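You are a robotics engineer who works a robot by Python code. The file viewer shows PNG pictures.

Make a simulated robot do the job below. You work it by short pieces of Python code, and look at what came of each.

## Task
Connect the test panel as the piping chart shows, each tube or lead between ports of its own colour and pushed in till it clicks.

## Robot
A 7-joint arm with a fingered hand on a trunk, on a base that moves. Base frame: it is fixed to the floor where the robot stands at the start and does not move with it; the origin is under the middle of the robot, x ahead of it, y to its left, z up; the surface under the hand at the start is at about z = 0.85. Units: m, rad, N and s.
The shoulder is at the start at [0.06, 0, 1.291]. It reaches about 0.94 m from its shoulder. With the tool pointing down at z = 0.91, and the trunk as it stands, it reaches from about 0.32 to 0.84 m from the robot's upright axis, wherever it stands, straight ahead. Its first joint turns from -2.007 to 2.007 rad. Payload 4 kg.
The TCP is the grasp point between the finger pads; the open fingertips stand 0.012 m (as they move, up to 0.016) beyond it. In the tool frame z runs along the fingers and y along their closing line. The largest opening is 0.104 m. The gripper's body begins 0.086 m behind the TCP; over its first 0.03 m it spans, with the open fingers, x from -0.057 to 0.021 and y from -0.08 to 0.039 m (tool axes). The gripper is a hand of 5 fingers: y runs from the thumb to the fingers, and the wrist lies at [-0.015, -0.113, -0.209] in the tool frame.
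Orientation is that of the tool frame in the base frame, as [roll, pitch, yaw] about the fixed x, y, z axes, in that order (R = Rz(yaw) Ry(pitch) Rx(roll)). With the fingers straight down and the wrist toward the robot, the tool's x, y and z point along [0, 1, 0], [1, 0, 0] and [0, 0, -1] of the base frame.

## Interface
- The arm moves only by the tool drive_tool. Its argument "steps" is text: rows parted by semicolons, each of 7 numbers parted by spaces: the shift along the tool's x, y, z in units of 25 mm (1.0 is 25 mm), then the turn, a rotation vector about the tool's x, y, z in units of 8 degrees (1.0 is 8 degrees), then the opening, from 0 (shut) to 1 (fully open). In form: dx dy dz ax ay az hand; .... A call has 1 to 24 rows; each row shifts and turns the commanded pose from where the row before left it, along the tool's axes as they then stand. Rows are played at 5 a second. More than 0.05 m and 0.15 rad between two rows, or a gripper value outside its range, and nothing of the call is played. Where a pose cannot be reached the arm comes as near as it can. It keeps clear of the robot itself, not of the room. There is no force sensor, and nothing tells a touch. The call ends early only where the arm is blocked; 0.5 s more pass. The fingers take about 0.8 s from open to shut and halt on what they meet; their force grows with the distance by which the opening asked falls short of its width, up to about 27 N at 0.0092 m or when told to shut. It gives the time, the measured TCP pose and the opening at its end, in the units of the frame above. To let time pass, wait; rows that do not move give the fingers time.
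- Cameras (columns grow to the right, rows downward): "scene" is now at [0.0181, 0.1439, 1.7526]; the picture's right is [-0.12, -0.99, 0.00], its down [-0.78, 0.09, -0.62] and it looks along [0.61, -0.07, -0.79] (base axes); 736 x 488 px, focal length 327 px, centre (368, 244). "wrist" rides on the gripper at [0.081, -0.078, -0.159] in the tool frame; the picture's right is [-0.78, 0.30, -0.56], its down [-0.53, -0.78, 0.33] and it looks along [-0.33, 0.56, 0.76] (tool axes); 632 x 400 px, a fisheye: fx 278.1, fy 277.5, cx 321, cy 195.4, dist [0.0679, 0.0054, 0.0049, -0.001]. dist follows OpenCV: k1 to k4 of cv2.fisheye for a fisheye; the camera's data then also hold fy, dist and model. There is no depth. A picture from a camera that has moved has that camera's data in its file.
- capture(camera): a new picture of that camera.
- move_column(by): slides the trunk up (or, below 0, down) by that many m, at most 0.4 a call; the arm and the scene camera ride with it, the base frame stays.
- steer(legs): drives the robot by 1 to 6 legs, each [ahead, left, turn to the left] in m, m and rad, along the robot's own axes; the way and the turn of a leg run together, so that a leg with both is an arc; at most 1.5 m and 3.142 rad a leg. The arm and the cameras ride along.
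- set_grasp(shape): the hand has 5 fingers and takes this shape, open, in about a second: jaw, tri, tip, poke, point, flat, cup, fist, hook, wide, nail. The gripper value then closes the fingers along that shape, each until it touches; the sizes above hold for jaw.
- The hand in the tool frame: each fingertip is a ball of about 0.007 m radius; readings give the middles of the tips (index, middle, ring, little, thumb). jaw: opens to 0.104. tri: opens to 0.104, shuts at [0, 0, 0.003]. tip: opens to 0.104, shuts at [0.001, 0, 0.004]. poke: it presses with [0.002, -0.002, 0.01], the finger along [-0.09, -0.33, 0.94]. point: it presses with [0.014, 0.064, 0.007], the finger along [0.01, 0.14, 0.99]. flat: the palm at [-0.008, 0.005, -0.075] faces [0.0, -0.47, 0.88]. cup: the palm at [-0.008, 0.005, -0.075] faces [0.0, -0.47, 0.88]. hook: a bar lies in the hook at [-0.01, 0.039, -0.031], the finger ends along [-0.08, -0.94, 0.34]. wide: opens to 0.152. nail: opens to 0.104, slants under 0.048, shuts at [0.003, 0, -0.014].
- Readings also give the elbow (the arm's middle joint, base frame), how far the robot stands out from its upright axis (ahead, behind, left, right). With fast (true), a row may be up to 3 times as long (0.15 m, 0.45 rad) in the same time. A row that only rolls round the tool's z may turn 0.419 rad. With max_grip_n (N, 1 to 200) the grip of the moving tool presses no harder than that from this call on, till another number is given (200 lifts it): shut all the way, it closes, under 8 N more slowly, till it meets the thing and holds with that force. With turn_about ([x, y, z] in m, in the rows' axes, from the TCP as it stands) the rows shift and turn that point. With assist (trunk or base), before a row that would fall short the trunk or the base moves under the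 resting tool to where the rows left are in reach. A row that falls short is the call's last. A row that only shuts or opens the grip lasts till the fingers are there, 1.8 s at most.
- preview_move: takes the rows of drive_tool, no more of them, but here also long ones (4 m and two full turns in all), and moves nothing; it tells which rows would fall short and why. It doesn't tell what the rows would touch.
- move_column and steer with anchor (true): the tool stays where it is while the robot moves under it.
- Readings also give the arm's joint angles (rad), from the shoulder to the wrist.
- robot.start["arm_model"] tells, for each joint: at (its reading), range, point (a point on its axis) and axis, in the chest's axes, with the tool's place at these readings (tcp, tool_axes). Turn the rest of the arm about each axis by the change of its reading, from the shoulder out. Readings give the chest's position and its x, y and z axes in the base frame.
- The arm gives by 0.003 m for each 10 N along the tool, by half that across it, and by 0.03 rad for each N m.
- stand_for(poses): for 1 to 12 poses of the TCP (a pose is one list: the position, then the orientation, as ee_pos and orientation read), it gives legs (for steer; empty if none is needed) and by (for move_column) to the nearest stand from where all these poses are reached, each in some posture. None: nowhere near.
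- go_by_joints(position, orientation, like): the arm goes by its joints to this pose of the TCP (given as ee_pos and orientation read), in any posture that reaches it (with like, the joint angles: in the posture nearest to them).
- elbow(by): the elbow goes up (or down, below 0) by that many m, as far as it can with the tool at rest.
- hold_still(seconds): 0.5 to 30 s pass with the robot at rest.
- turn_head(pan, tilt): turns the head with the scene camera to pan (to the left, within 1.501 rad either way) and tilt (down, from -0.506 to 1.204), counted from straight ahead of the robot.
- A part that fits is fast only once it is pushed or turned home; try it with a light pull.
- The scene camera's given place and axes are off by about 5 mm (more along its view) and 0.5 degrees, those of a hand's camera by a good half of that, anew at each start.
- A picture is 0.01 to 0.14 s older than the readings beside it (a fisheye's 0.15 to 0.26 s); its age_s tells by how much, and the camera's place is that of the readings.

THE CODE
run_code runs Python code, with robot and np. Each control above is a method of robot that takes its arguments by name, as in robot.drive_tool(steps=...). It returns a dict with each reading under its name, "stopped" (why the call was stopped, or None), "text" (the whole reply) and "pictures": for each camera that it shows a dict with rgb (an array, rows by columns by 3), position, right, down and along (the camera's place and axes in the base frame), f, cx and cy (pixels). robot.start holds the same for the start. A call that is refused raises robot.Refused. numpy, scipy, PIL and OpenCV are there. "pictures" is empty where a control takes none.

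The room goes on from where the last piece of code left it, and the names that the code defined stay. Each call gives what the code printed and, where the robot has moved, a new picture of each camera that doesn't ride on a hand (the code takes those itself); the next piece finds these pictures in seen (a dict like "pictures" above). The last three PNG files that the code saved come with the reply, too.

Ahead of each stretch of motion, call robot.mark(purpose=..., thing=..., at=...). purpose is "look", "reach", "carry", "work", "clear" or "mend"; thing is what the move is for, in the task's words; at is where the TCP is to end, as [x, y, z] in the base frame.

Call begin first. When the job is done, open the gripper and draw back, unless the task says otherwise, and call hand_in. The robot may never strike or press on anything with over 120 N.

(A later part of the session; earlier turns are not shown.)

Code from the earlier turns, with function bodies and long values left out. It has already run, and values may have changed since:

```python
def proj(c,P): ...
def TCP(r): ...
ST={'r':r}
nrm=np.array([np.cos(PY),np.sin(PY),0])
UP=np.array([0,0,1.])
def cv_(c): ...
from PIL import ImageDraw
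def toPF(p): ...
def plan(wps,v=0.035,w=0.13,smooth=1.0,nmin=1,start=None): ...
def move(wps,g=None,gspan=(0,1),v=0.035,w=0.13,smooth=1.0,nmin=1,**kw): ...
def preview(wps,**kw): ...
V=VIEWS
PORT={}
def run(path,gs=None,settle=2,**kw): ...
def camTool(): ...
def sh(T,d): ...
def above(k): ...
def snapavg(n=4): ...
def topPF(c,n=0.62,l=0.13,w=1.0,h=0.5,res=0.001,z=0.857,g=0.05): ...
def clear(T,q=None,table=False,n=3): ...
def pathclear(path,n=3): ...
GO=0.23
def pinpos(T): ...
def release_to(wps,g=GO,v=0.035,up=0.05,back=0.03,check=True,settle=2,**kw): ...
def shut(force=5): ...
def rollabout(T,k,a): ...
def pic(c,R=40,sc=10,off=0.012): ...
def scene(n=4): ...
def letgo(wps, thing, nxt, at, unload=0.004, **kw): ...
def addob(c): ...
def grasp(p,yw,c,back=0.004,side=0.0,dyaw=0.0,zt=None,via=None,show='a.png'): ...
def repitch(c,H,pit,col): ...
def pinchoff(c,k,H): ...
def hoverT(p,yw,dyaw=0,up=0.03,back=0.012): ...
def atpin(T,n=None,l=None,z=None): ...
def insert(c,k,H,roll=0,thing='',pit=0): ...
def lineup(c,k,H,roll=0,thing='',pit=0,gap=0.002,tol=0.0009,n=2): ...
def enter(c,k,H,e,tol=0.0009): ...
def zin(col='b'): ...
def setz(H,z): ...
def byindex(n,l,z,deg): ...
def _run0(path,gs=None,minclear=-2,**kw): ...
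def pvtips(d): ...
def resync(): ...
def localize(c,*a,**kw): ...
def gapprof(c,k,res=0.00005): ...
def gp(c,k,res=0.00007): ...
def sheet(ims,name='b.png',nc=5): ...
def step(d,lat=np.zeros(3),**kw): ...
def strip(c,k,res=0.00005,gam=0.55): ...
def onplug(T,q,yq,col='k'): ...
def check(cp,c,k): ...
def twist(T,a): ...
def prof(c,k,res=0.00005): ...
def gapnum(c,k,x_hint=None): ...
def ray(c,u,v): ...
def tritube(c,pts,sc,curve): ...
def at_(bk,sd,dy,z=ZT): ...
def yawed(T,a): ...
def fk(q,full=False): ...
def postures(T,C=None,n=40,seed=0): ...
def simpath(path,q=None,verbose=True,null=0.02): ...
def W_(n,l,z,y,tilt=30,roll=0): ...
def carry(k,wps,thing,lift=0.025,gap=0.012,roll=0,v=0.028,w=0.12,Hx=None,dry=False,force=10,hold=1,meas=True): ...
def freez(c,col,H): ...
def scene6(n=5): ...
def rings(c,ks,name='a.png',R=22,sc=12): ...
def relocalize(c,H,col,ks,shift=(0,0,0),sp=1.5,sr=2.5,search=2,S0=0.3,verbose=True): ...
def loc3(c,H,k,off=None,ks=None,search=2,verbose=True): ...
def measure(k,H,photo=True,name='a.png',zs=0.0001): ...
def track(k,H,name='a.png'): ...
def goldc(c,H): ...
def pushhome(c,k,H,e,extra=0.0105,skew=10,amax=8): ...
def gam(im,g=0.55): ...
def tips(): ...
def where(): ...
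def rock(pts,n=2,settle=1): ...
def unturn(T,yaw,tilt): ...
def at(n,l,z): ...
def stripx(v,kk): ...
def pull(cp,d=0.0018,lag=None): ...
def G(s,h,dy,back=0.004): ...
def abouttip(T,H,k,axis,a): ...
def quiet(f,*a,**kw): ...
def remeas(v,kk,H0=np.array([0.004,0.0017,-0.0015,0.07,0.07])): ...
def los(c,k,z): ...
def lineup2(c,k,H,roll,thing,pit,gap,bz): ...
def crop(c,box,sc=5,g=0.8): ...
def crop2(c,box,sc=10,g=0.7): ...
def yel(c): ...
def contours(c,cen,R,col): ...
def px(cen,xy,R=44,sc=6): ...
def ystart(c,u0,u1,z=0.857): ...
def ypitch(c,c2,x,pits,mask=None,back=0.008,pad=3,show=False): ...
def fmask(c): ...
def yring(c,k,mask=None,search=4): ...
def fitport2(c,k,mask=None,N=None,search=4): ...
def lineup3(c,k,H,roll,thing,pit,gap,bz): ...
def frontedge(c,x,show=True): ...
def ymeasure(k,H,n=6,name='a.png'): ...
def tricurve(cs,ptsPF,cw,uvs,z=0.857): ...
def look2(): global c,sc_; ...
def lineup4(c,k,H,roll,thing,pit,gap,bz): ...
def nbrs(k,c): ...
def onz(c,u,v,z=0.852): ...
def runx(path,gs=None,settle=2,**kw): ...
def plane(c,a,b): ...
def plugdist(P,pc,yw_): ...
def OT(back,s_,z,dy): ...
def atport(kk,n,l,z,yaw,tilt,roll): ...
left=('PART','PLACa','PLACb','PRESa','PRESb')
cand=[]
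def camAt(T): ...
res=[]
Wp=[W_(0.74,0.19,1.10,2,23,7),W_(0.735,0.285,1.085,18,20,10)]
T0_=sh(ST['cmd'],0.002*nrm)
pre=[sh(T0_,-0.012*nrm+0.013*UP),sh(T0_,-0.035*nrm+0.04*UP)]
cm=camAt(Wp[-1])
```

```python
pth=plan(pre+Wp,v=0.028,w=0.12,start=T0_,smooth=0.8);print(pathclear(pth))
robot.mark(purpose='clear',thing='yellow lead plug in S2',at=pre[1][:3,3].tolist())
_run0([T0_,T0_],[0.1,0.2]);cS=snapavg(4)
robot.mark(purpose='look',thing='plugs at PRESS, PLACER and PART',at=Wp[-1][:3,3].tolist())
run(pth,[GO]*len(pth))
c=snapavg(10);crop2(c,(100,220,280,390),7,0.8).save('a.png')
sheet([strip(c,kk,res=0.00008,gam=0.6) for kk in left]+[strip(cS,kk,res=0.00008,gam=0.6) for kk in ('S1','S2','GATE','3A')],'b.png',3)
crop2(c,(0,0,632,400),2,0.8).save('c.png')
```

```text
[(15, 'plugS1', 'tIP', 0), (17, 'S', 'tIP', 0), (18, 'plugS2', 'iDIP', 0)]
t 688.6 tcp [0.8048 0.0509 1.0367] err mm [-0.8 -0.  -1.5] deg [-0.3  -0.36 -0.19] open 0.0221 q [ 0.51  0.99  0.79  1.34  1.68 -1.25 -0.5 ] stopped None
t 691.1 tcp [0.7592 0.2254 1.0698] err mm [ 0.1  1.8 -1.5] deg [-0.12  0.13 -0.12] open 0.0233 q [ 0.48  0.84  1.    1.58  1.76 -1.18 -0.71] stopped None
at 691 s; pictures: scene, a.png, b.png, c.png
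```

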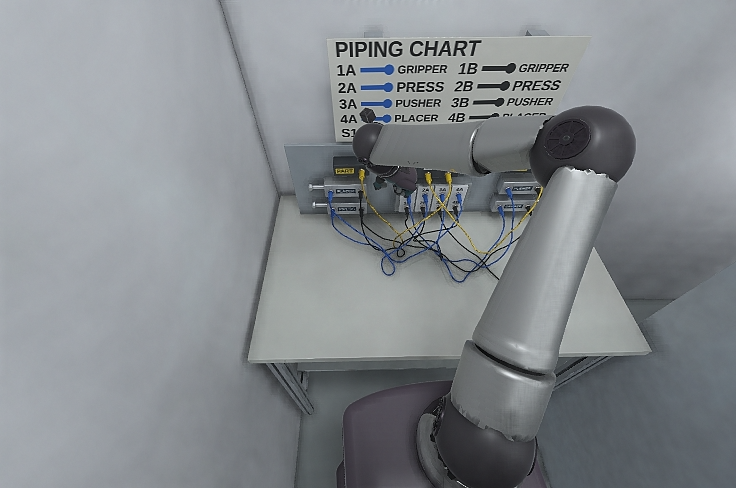

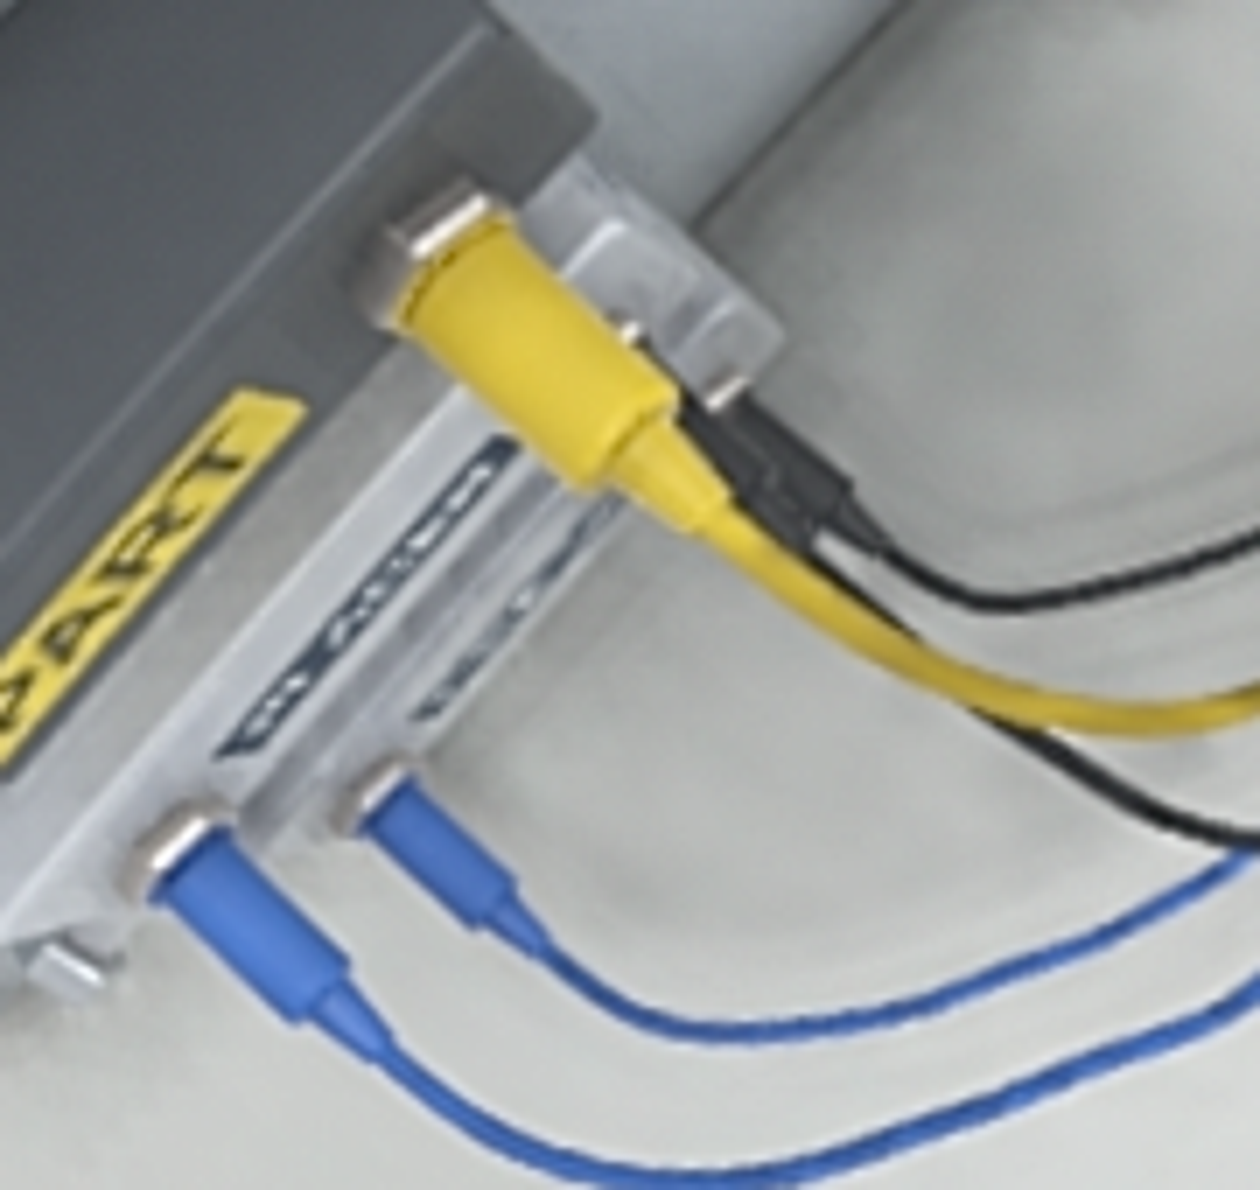

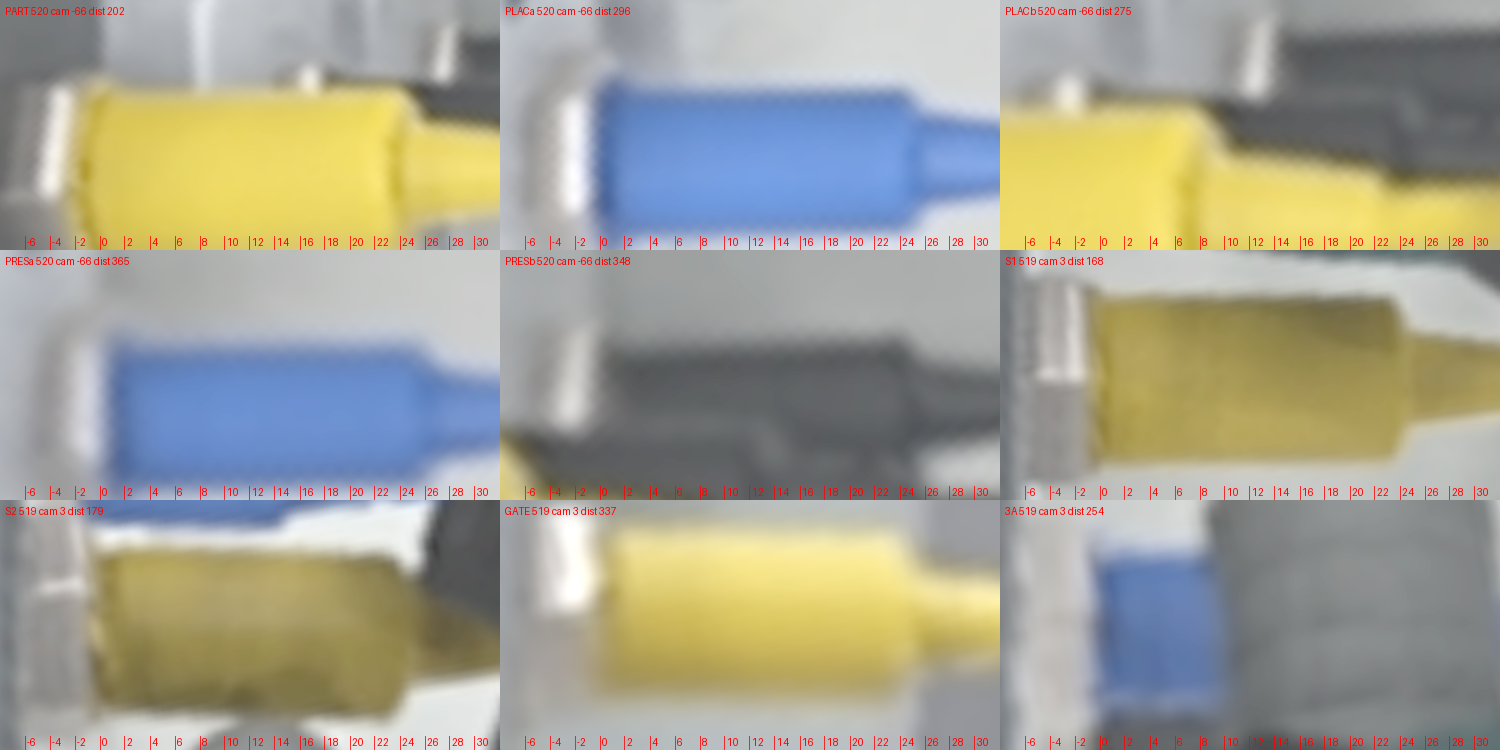

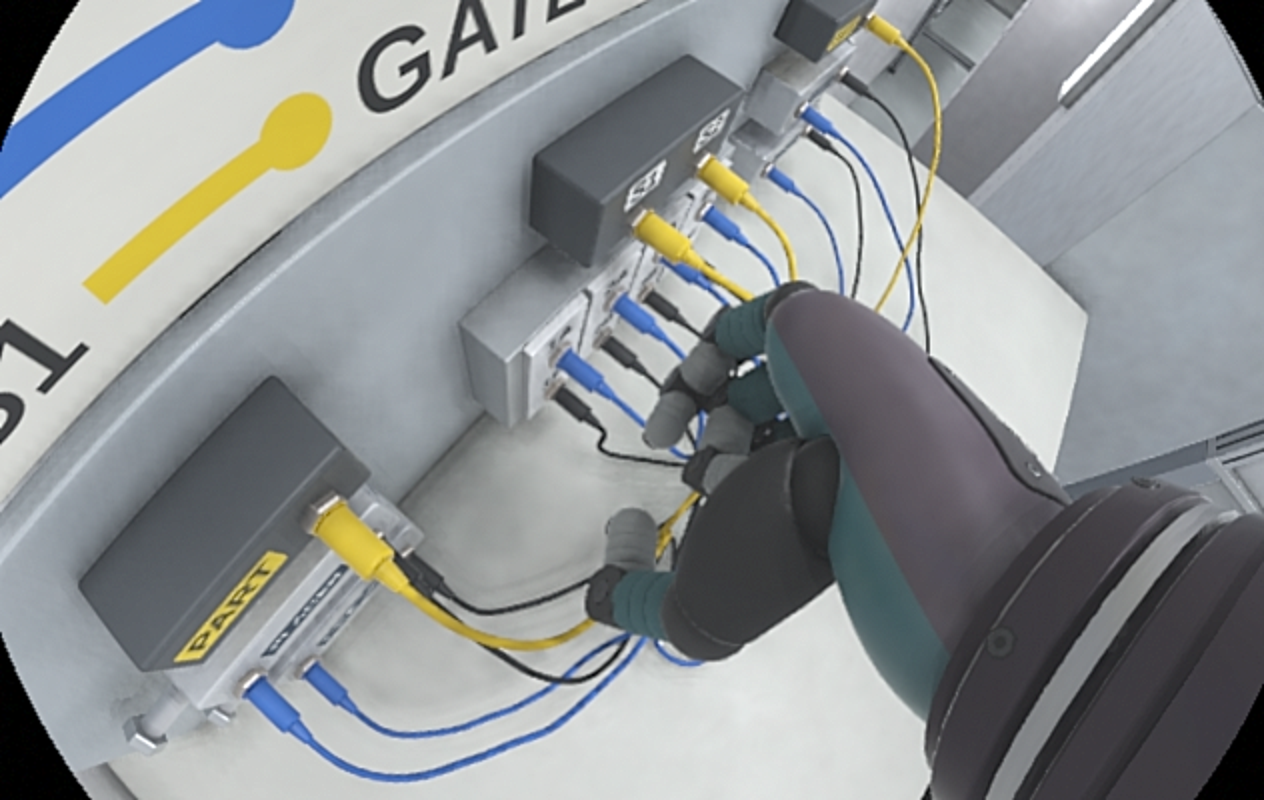

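```python
Wp=[W_(0.64,0.23,1.10,18,21,5),W_(0.52,0.12,1.05,20,22,0)]
pth=plan(Wp,v=0.035,w=0.12);qs=np.array(simpath(pth,null=0,verbose=False));print(np.round(np.abs(np.diff(qs,axis=0)).max(1),2),np.round(qs[-1],2),[clear(T,q_,n=1) for T,q_ in zip(pth,qs)][::3])
t=preview(Wp);print(t.split('fingertips')[0]);assert 'every row is in reach' in t and np.abs(np.diff(qs,axis=0)).max()<0.3
robot.mark(purpose='clear',thing='test panel',at=Wp[-1][:3,3].tolist())
move(Wp,g=1.0,gspan=(0.3,0.9),v=0.035,w=0.12)
sc_=scene6(8);crop2(sc_,(290,140,590,310),5,0.8).save('a.png')
c=snapavg(6);crop2(c,(0,0,632,400),2,0.8).save('b.png')
```

```text
[0.11 0.11 0.11 0.1  0.1  0.09 0.1  0.11 0.07] [ 1.11  0.37  1.02  2.45  1.31 -0.74 -0.28] [[(66, 'plugS1', 'iPIP')], [(125, 'plugS1', 'iDIP')], [(186, 'plugS2', 'iPIP')], [(240, 'plugS2', 'iPIP')]]
every row is in reach

t 693.6 tcp [0.5307 0.0759 1.0354] err mm [-1.1  0.4 -0.9] deg [ 0.04  0.19 -0.16] open 0.0926 q [ 1.08  0.37  1.    2.45  1.31 -0.74 -0.27] stopped None
at 695 s; pictures: scene, a.png, b.png
```

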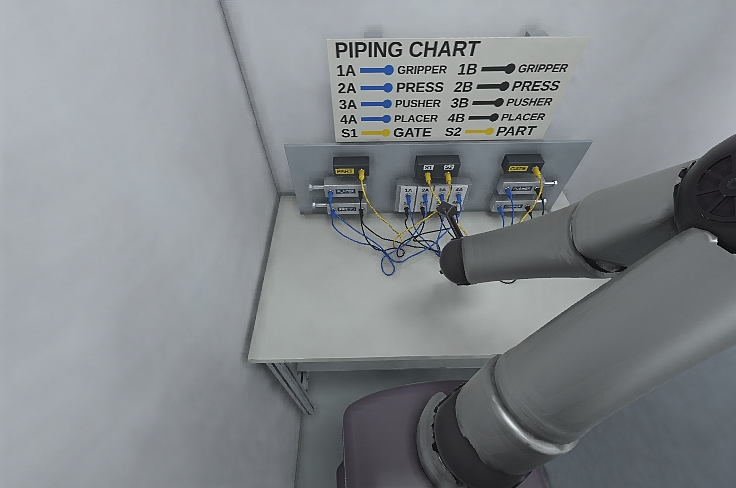

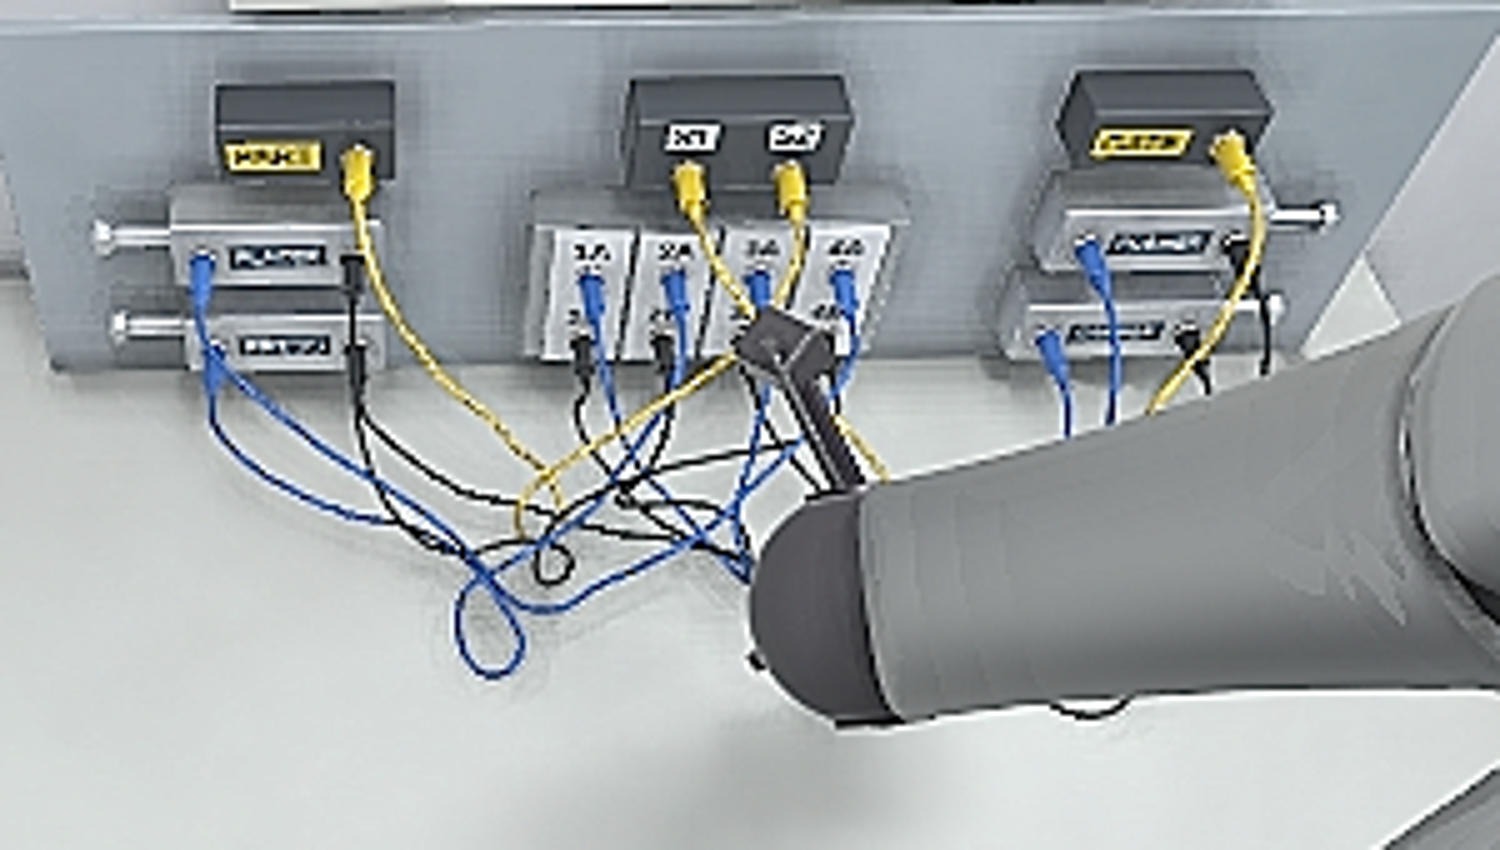

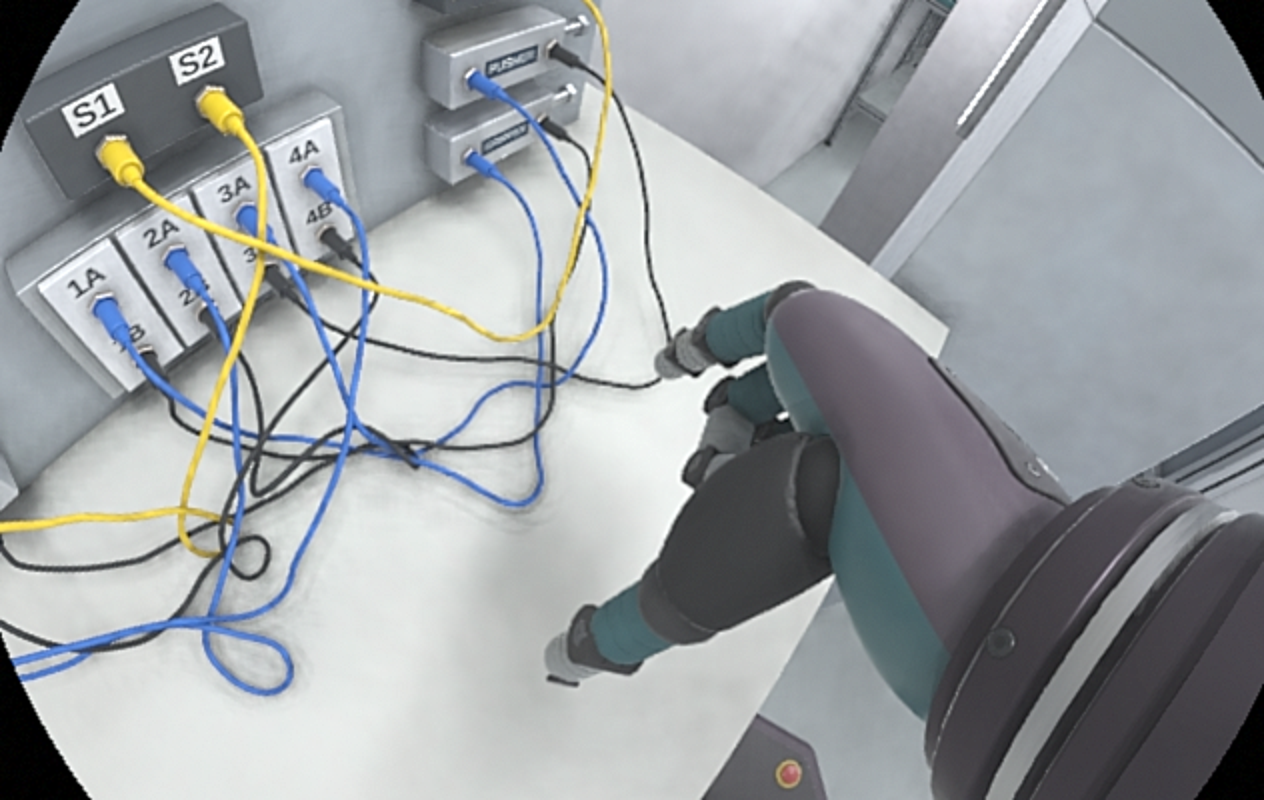

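```python
c=snapavg(16)
crop2(c,(70,150,300,280),7,0.7).save('a.png')
crop2(c,(0,190,200,360),8,0.7).save('b.png')
```

```text
at 697 s; pictures: a.png, b.png
```

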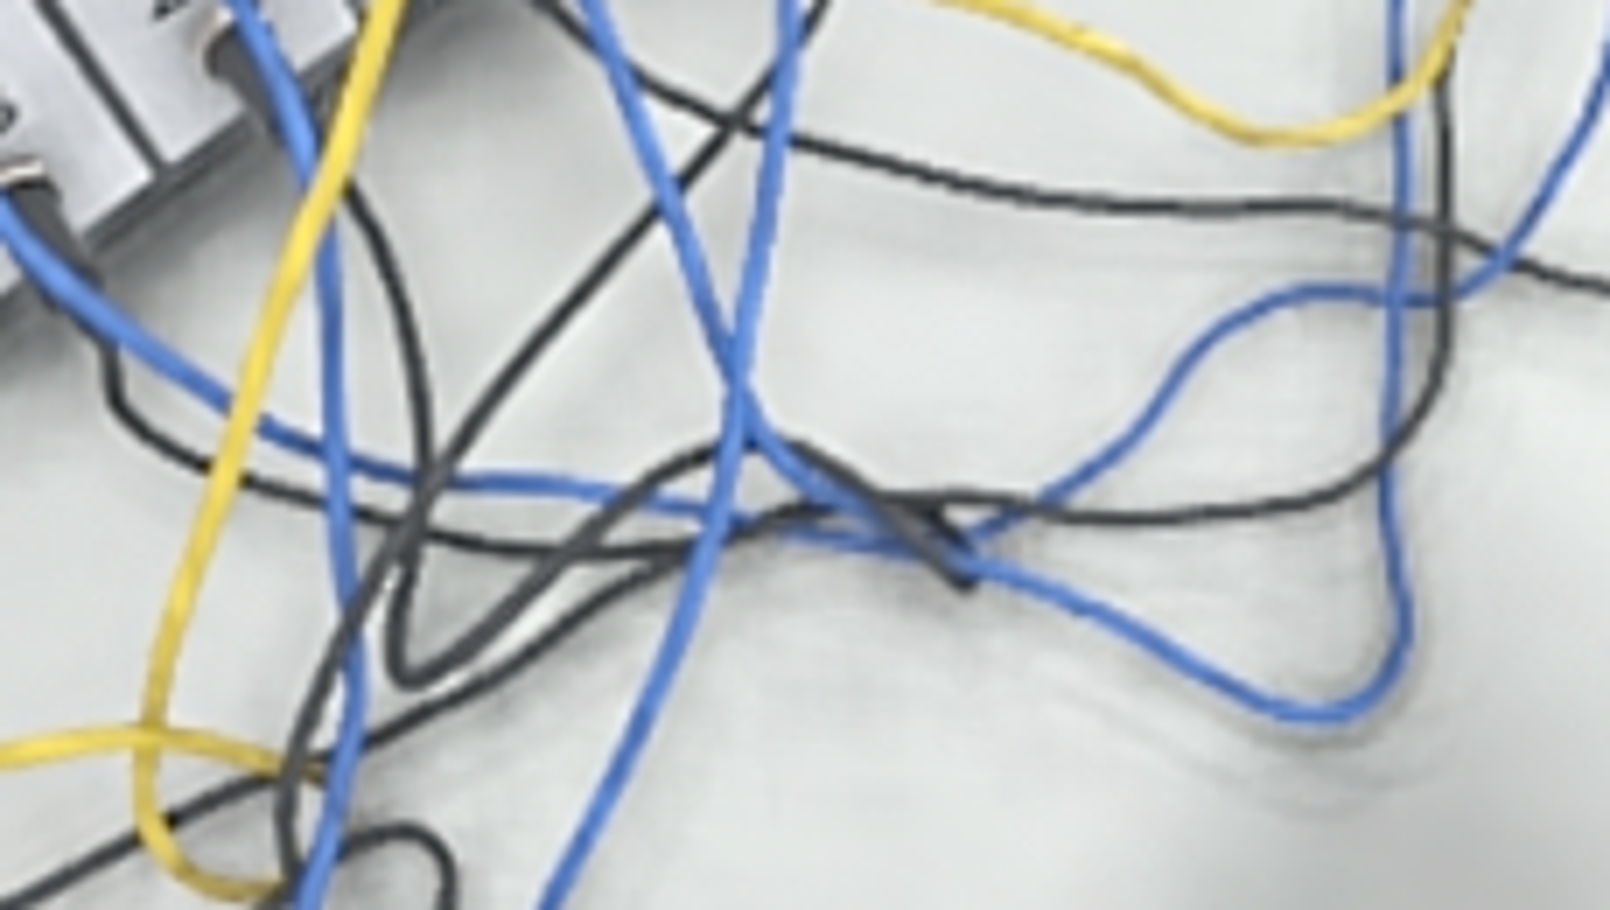

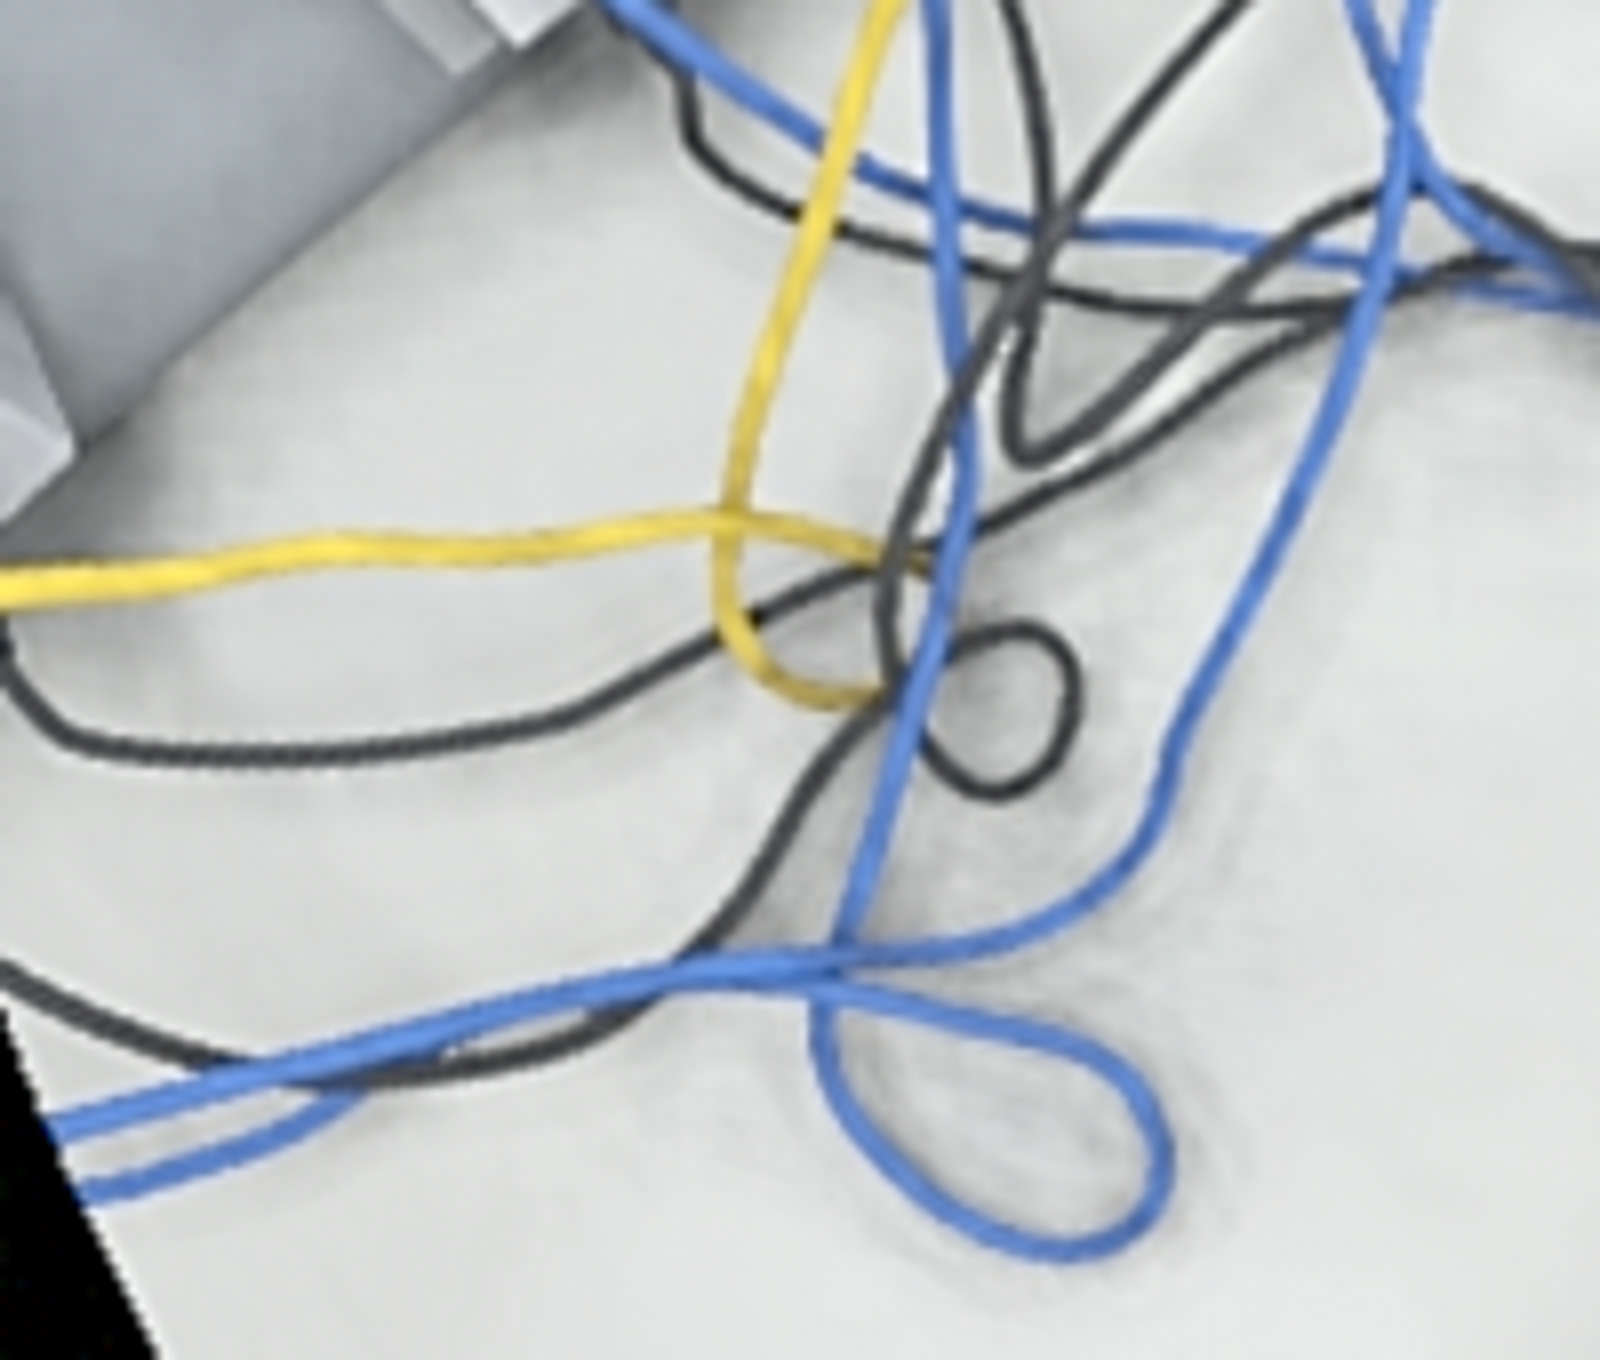

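```python
groups={}
for v in V:
    if v.get('cam')=='scene' and 'id' in v: groups.setdefault(round(v['r']['t']),[]).append(v)
print([(t_,g_[0]['id'],len(g_)) for t_,g_ in groups.items()])
hits=[]
for v in V:
    if v.get('cam')!='wrist' or 'r' not in v: continue
    P=pinpos(TCP(v['r']))
    for kk in PORT:
        d=(toPF(P)-toPF(PORT[kk]))*1e3
        if -20<d[0]<0 and abs(d[1])<10 and abs(d[2])<12: hits.append((kk,round(v['r']['t'])))
o_={}
for kk,t_ in hits:o_.setdefault(kk,t_)
print(o_)
```

```text
[(1, 0, 1), (3, 2, 1), (5, 4, 1), (46, 29, 1), (65, 39, 1), (83, 47, 1), (113, 60, 1), (132, 68, 1), (140, 71, 1), (145, 74, 1), (200, 110, 1), (258, 144, 1), (263, 146, 1), (283, 157, 1), (306, 170, 1), (314, 172, 6), (337, 190, 5), (362, 207, 8), (372, 222, 8), (393, 243, 5), (424, 259, 5), (465, 285, 5), (472, 292, 5), (486, 303, 5), (490, 310, 5), (515, 329, 5), (518, 335, 5), (526, 343, 5), (532, 349, 10), (534, 361, 5), (536, 368, 10), (554, 380, 5), (561, 386, 5), (562, 393, 5), (565, 399, 5), (584, 413, 5), (610, 427, 10), (614, 438, 5), (622, 448, 8), (624, 457, 8), (628, 466, 8), (631, 475, 8), (651, 493, 8), (656, 502, 5), (694, 521, 8)]
{'1B': 40, 'GRIPb': 62, 'GRIPa': 82, '3B': 112, 'PUSHb': 130, '2B': 166, 'PRESa': 184, 'PRESb': 232, '1A': 282, '2A': 305, '4B': 336, '3A': 362, '4A': 422, 'PLACb': 464, 'PLACa': 485, 'S2': 510, 'PART': 582, 'PUSHa': 608, 'GATE': 650, 'S1': 676}
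at 697 s; pictures: none, as the robot has not moved
```

```python
def avg(g_):
    s=dict(g_[0]);s['rgb']=np.mean([i['rgb'] for i in g_],0).astype(np.uint8);return s
def tp(t_):
    im=topPF(avg(groups[t_]),n=0.68,l=0.08,w=0.56,h=0.42,res=0.0007,g=1);ImageDraw.Draw(im).text((10,20),'t=%d'%t_,fill=(255,0,0));return im
sheet([tp(t_) for t_ in (263,283,306,314)],'a.png',2)
sheet([tp(t_) for t_ in (337,393,584,610)],'b.png',2)
```

```text
at 697 s; pictures: a.png, b.png
```

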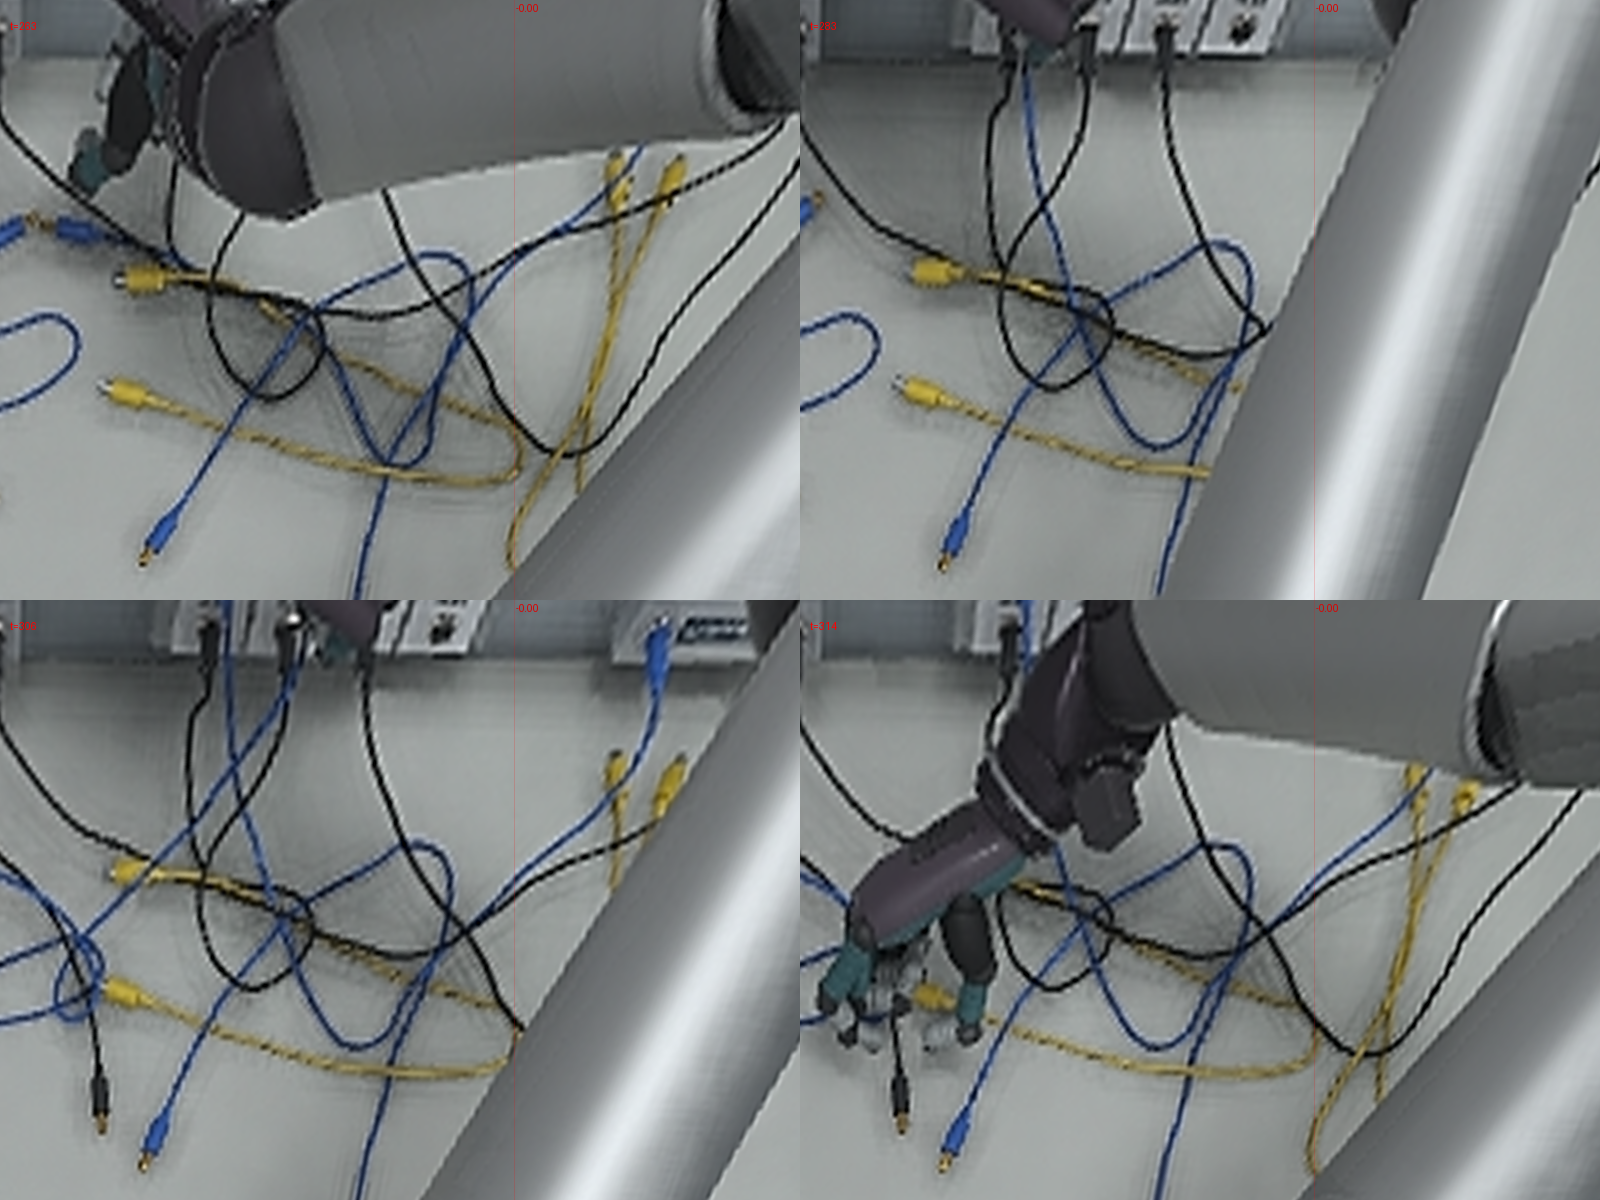

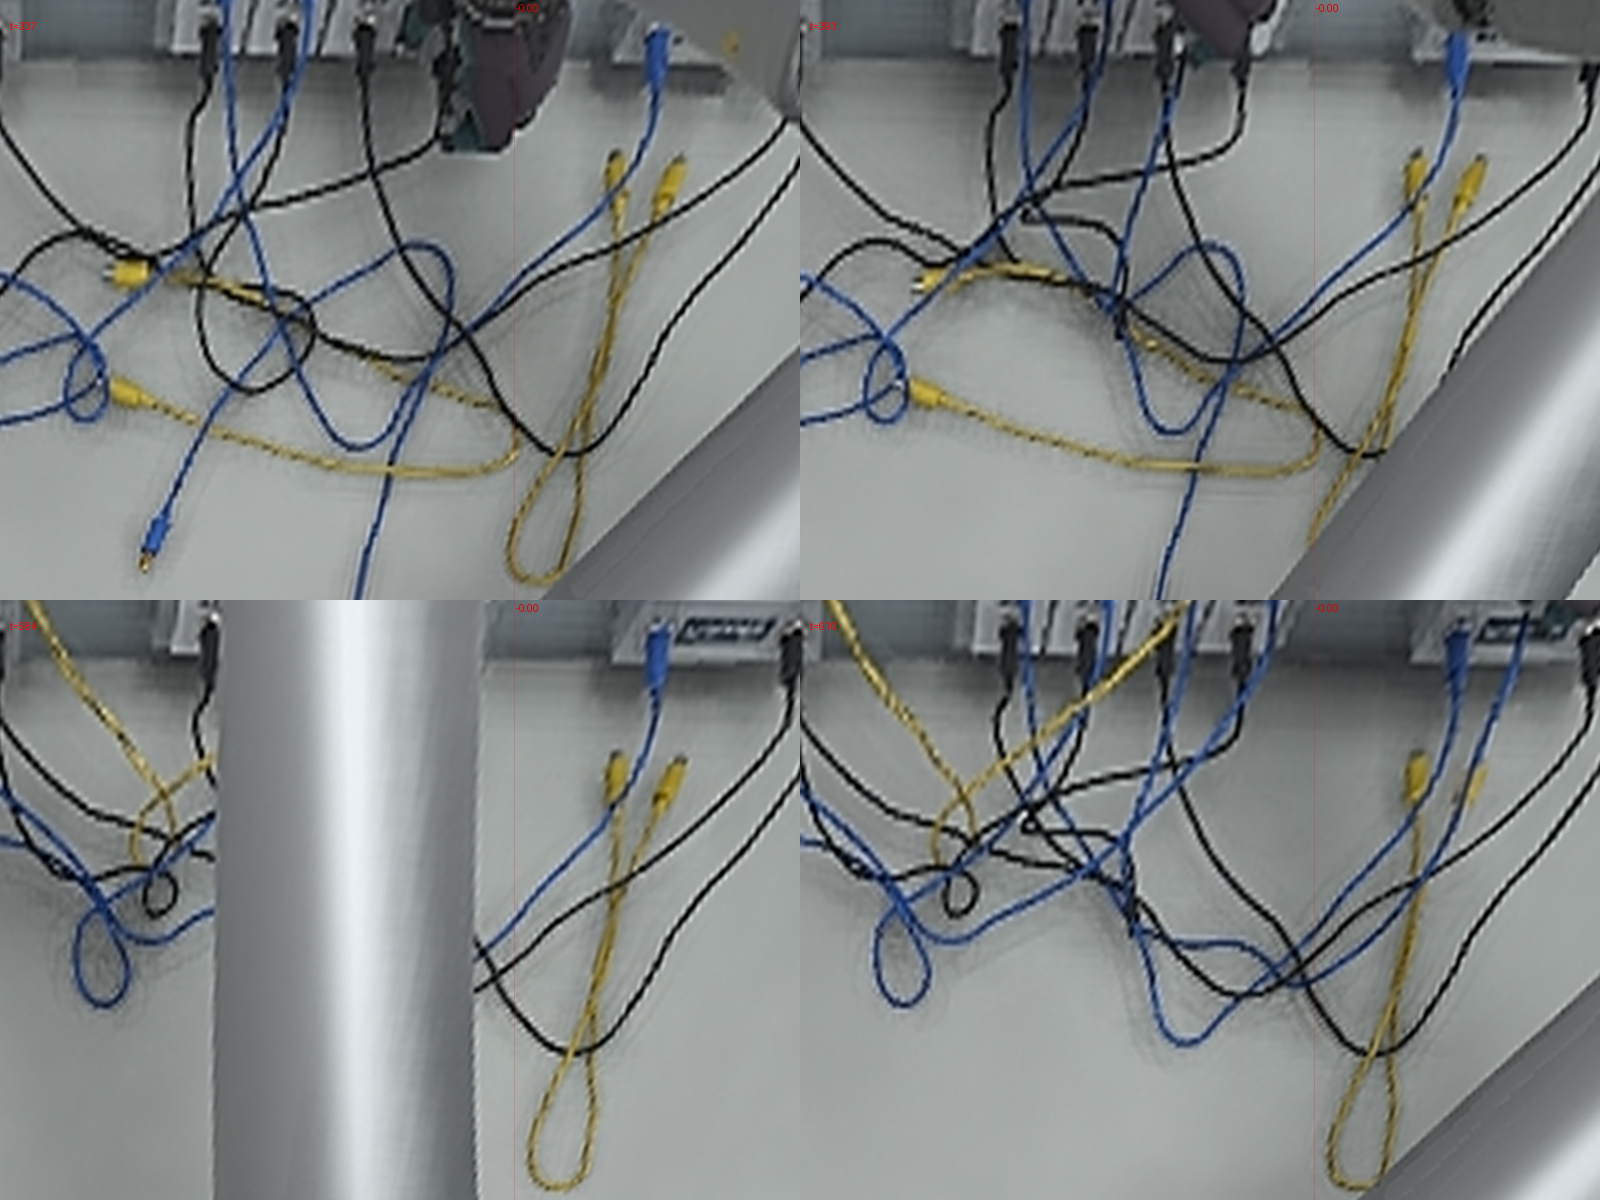

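```python
def tp2(t_):
    im=topPF(avg(groups[t_]),n=0.64,l=0.14,w=0.80,h=0.54,res=0.001,g=1);ImageDraw.Draw(im).text((10,20),'t=%d'%t_,fill=(255,0,0));return im
sheet([tp2(t_) for t_ in (5,65,83,113,132,145)],'a.png',2)
sheet([tp2(t_) for t_ in (200,258,424,490,536,565)],'b.png',2)
```

```text
at 697 s; pictures: a.png, b.png
```

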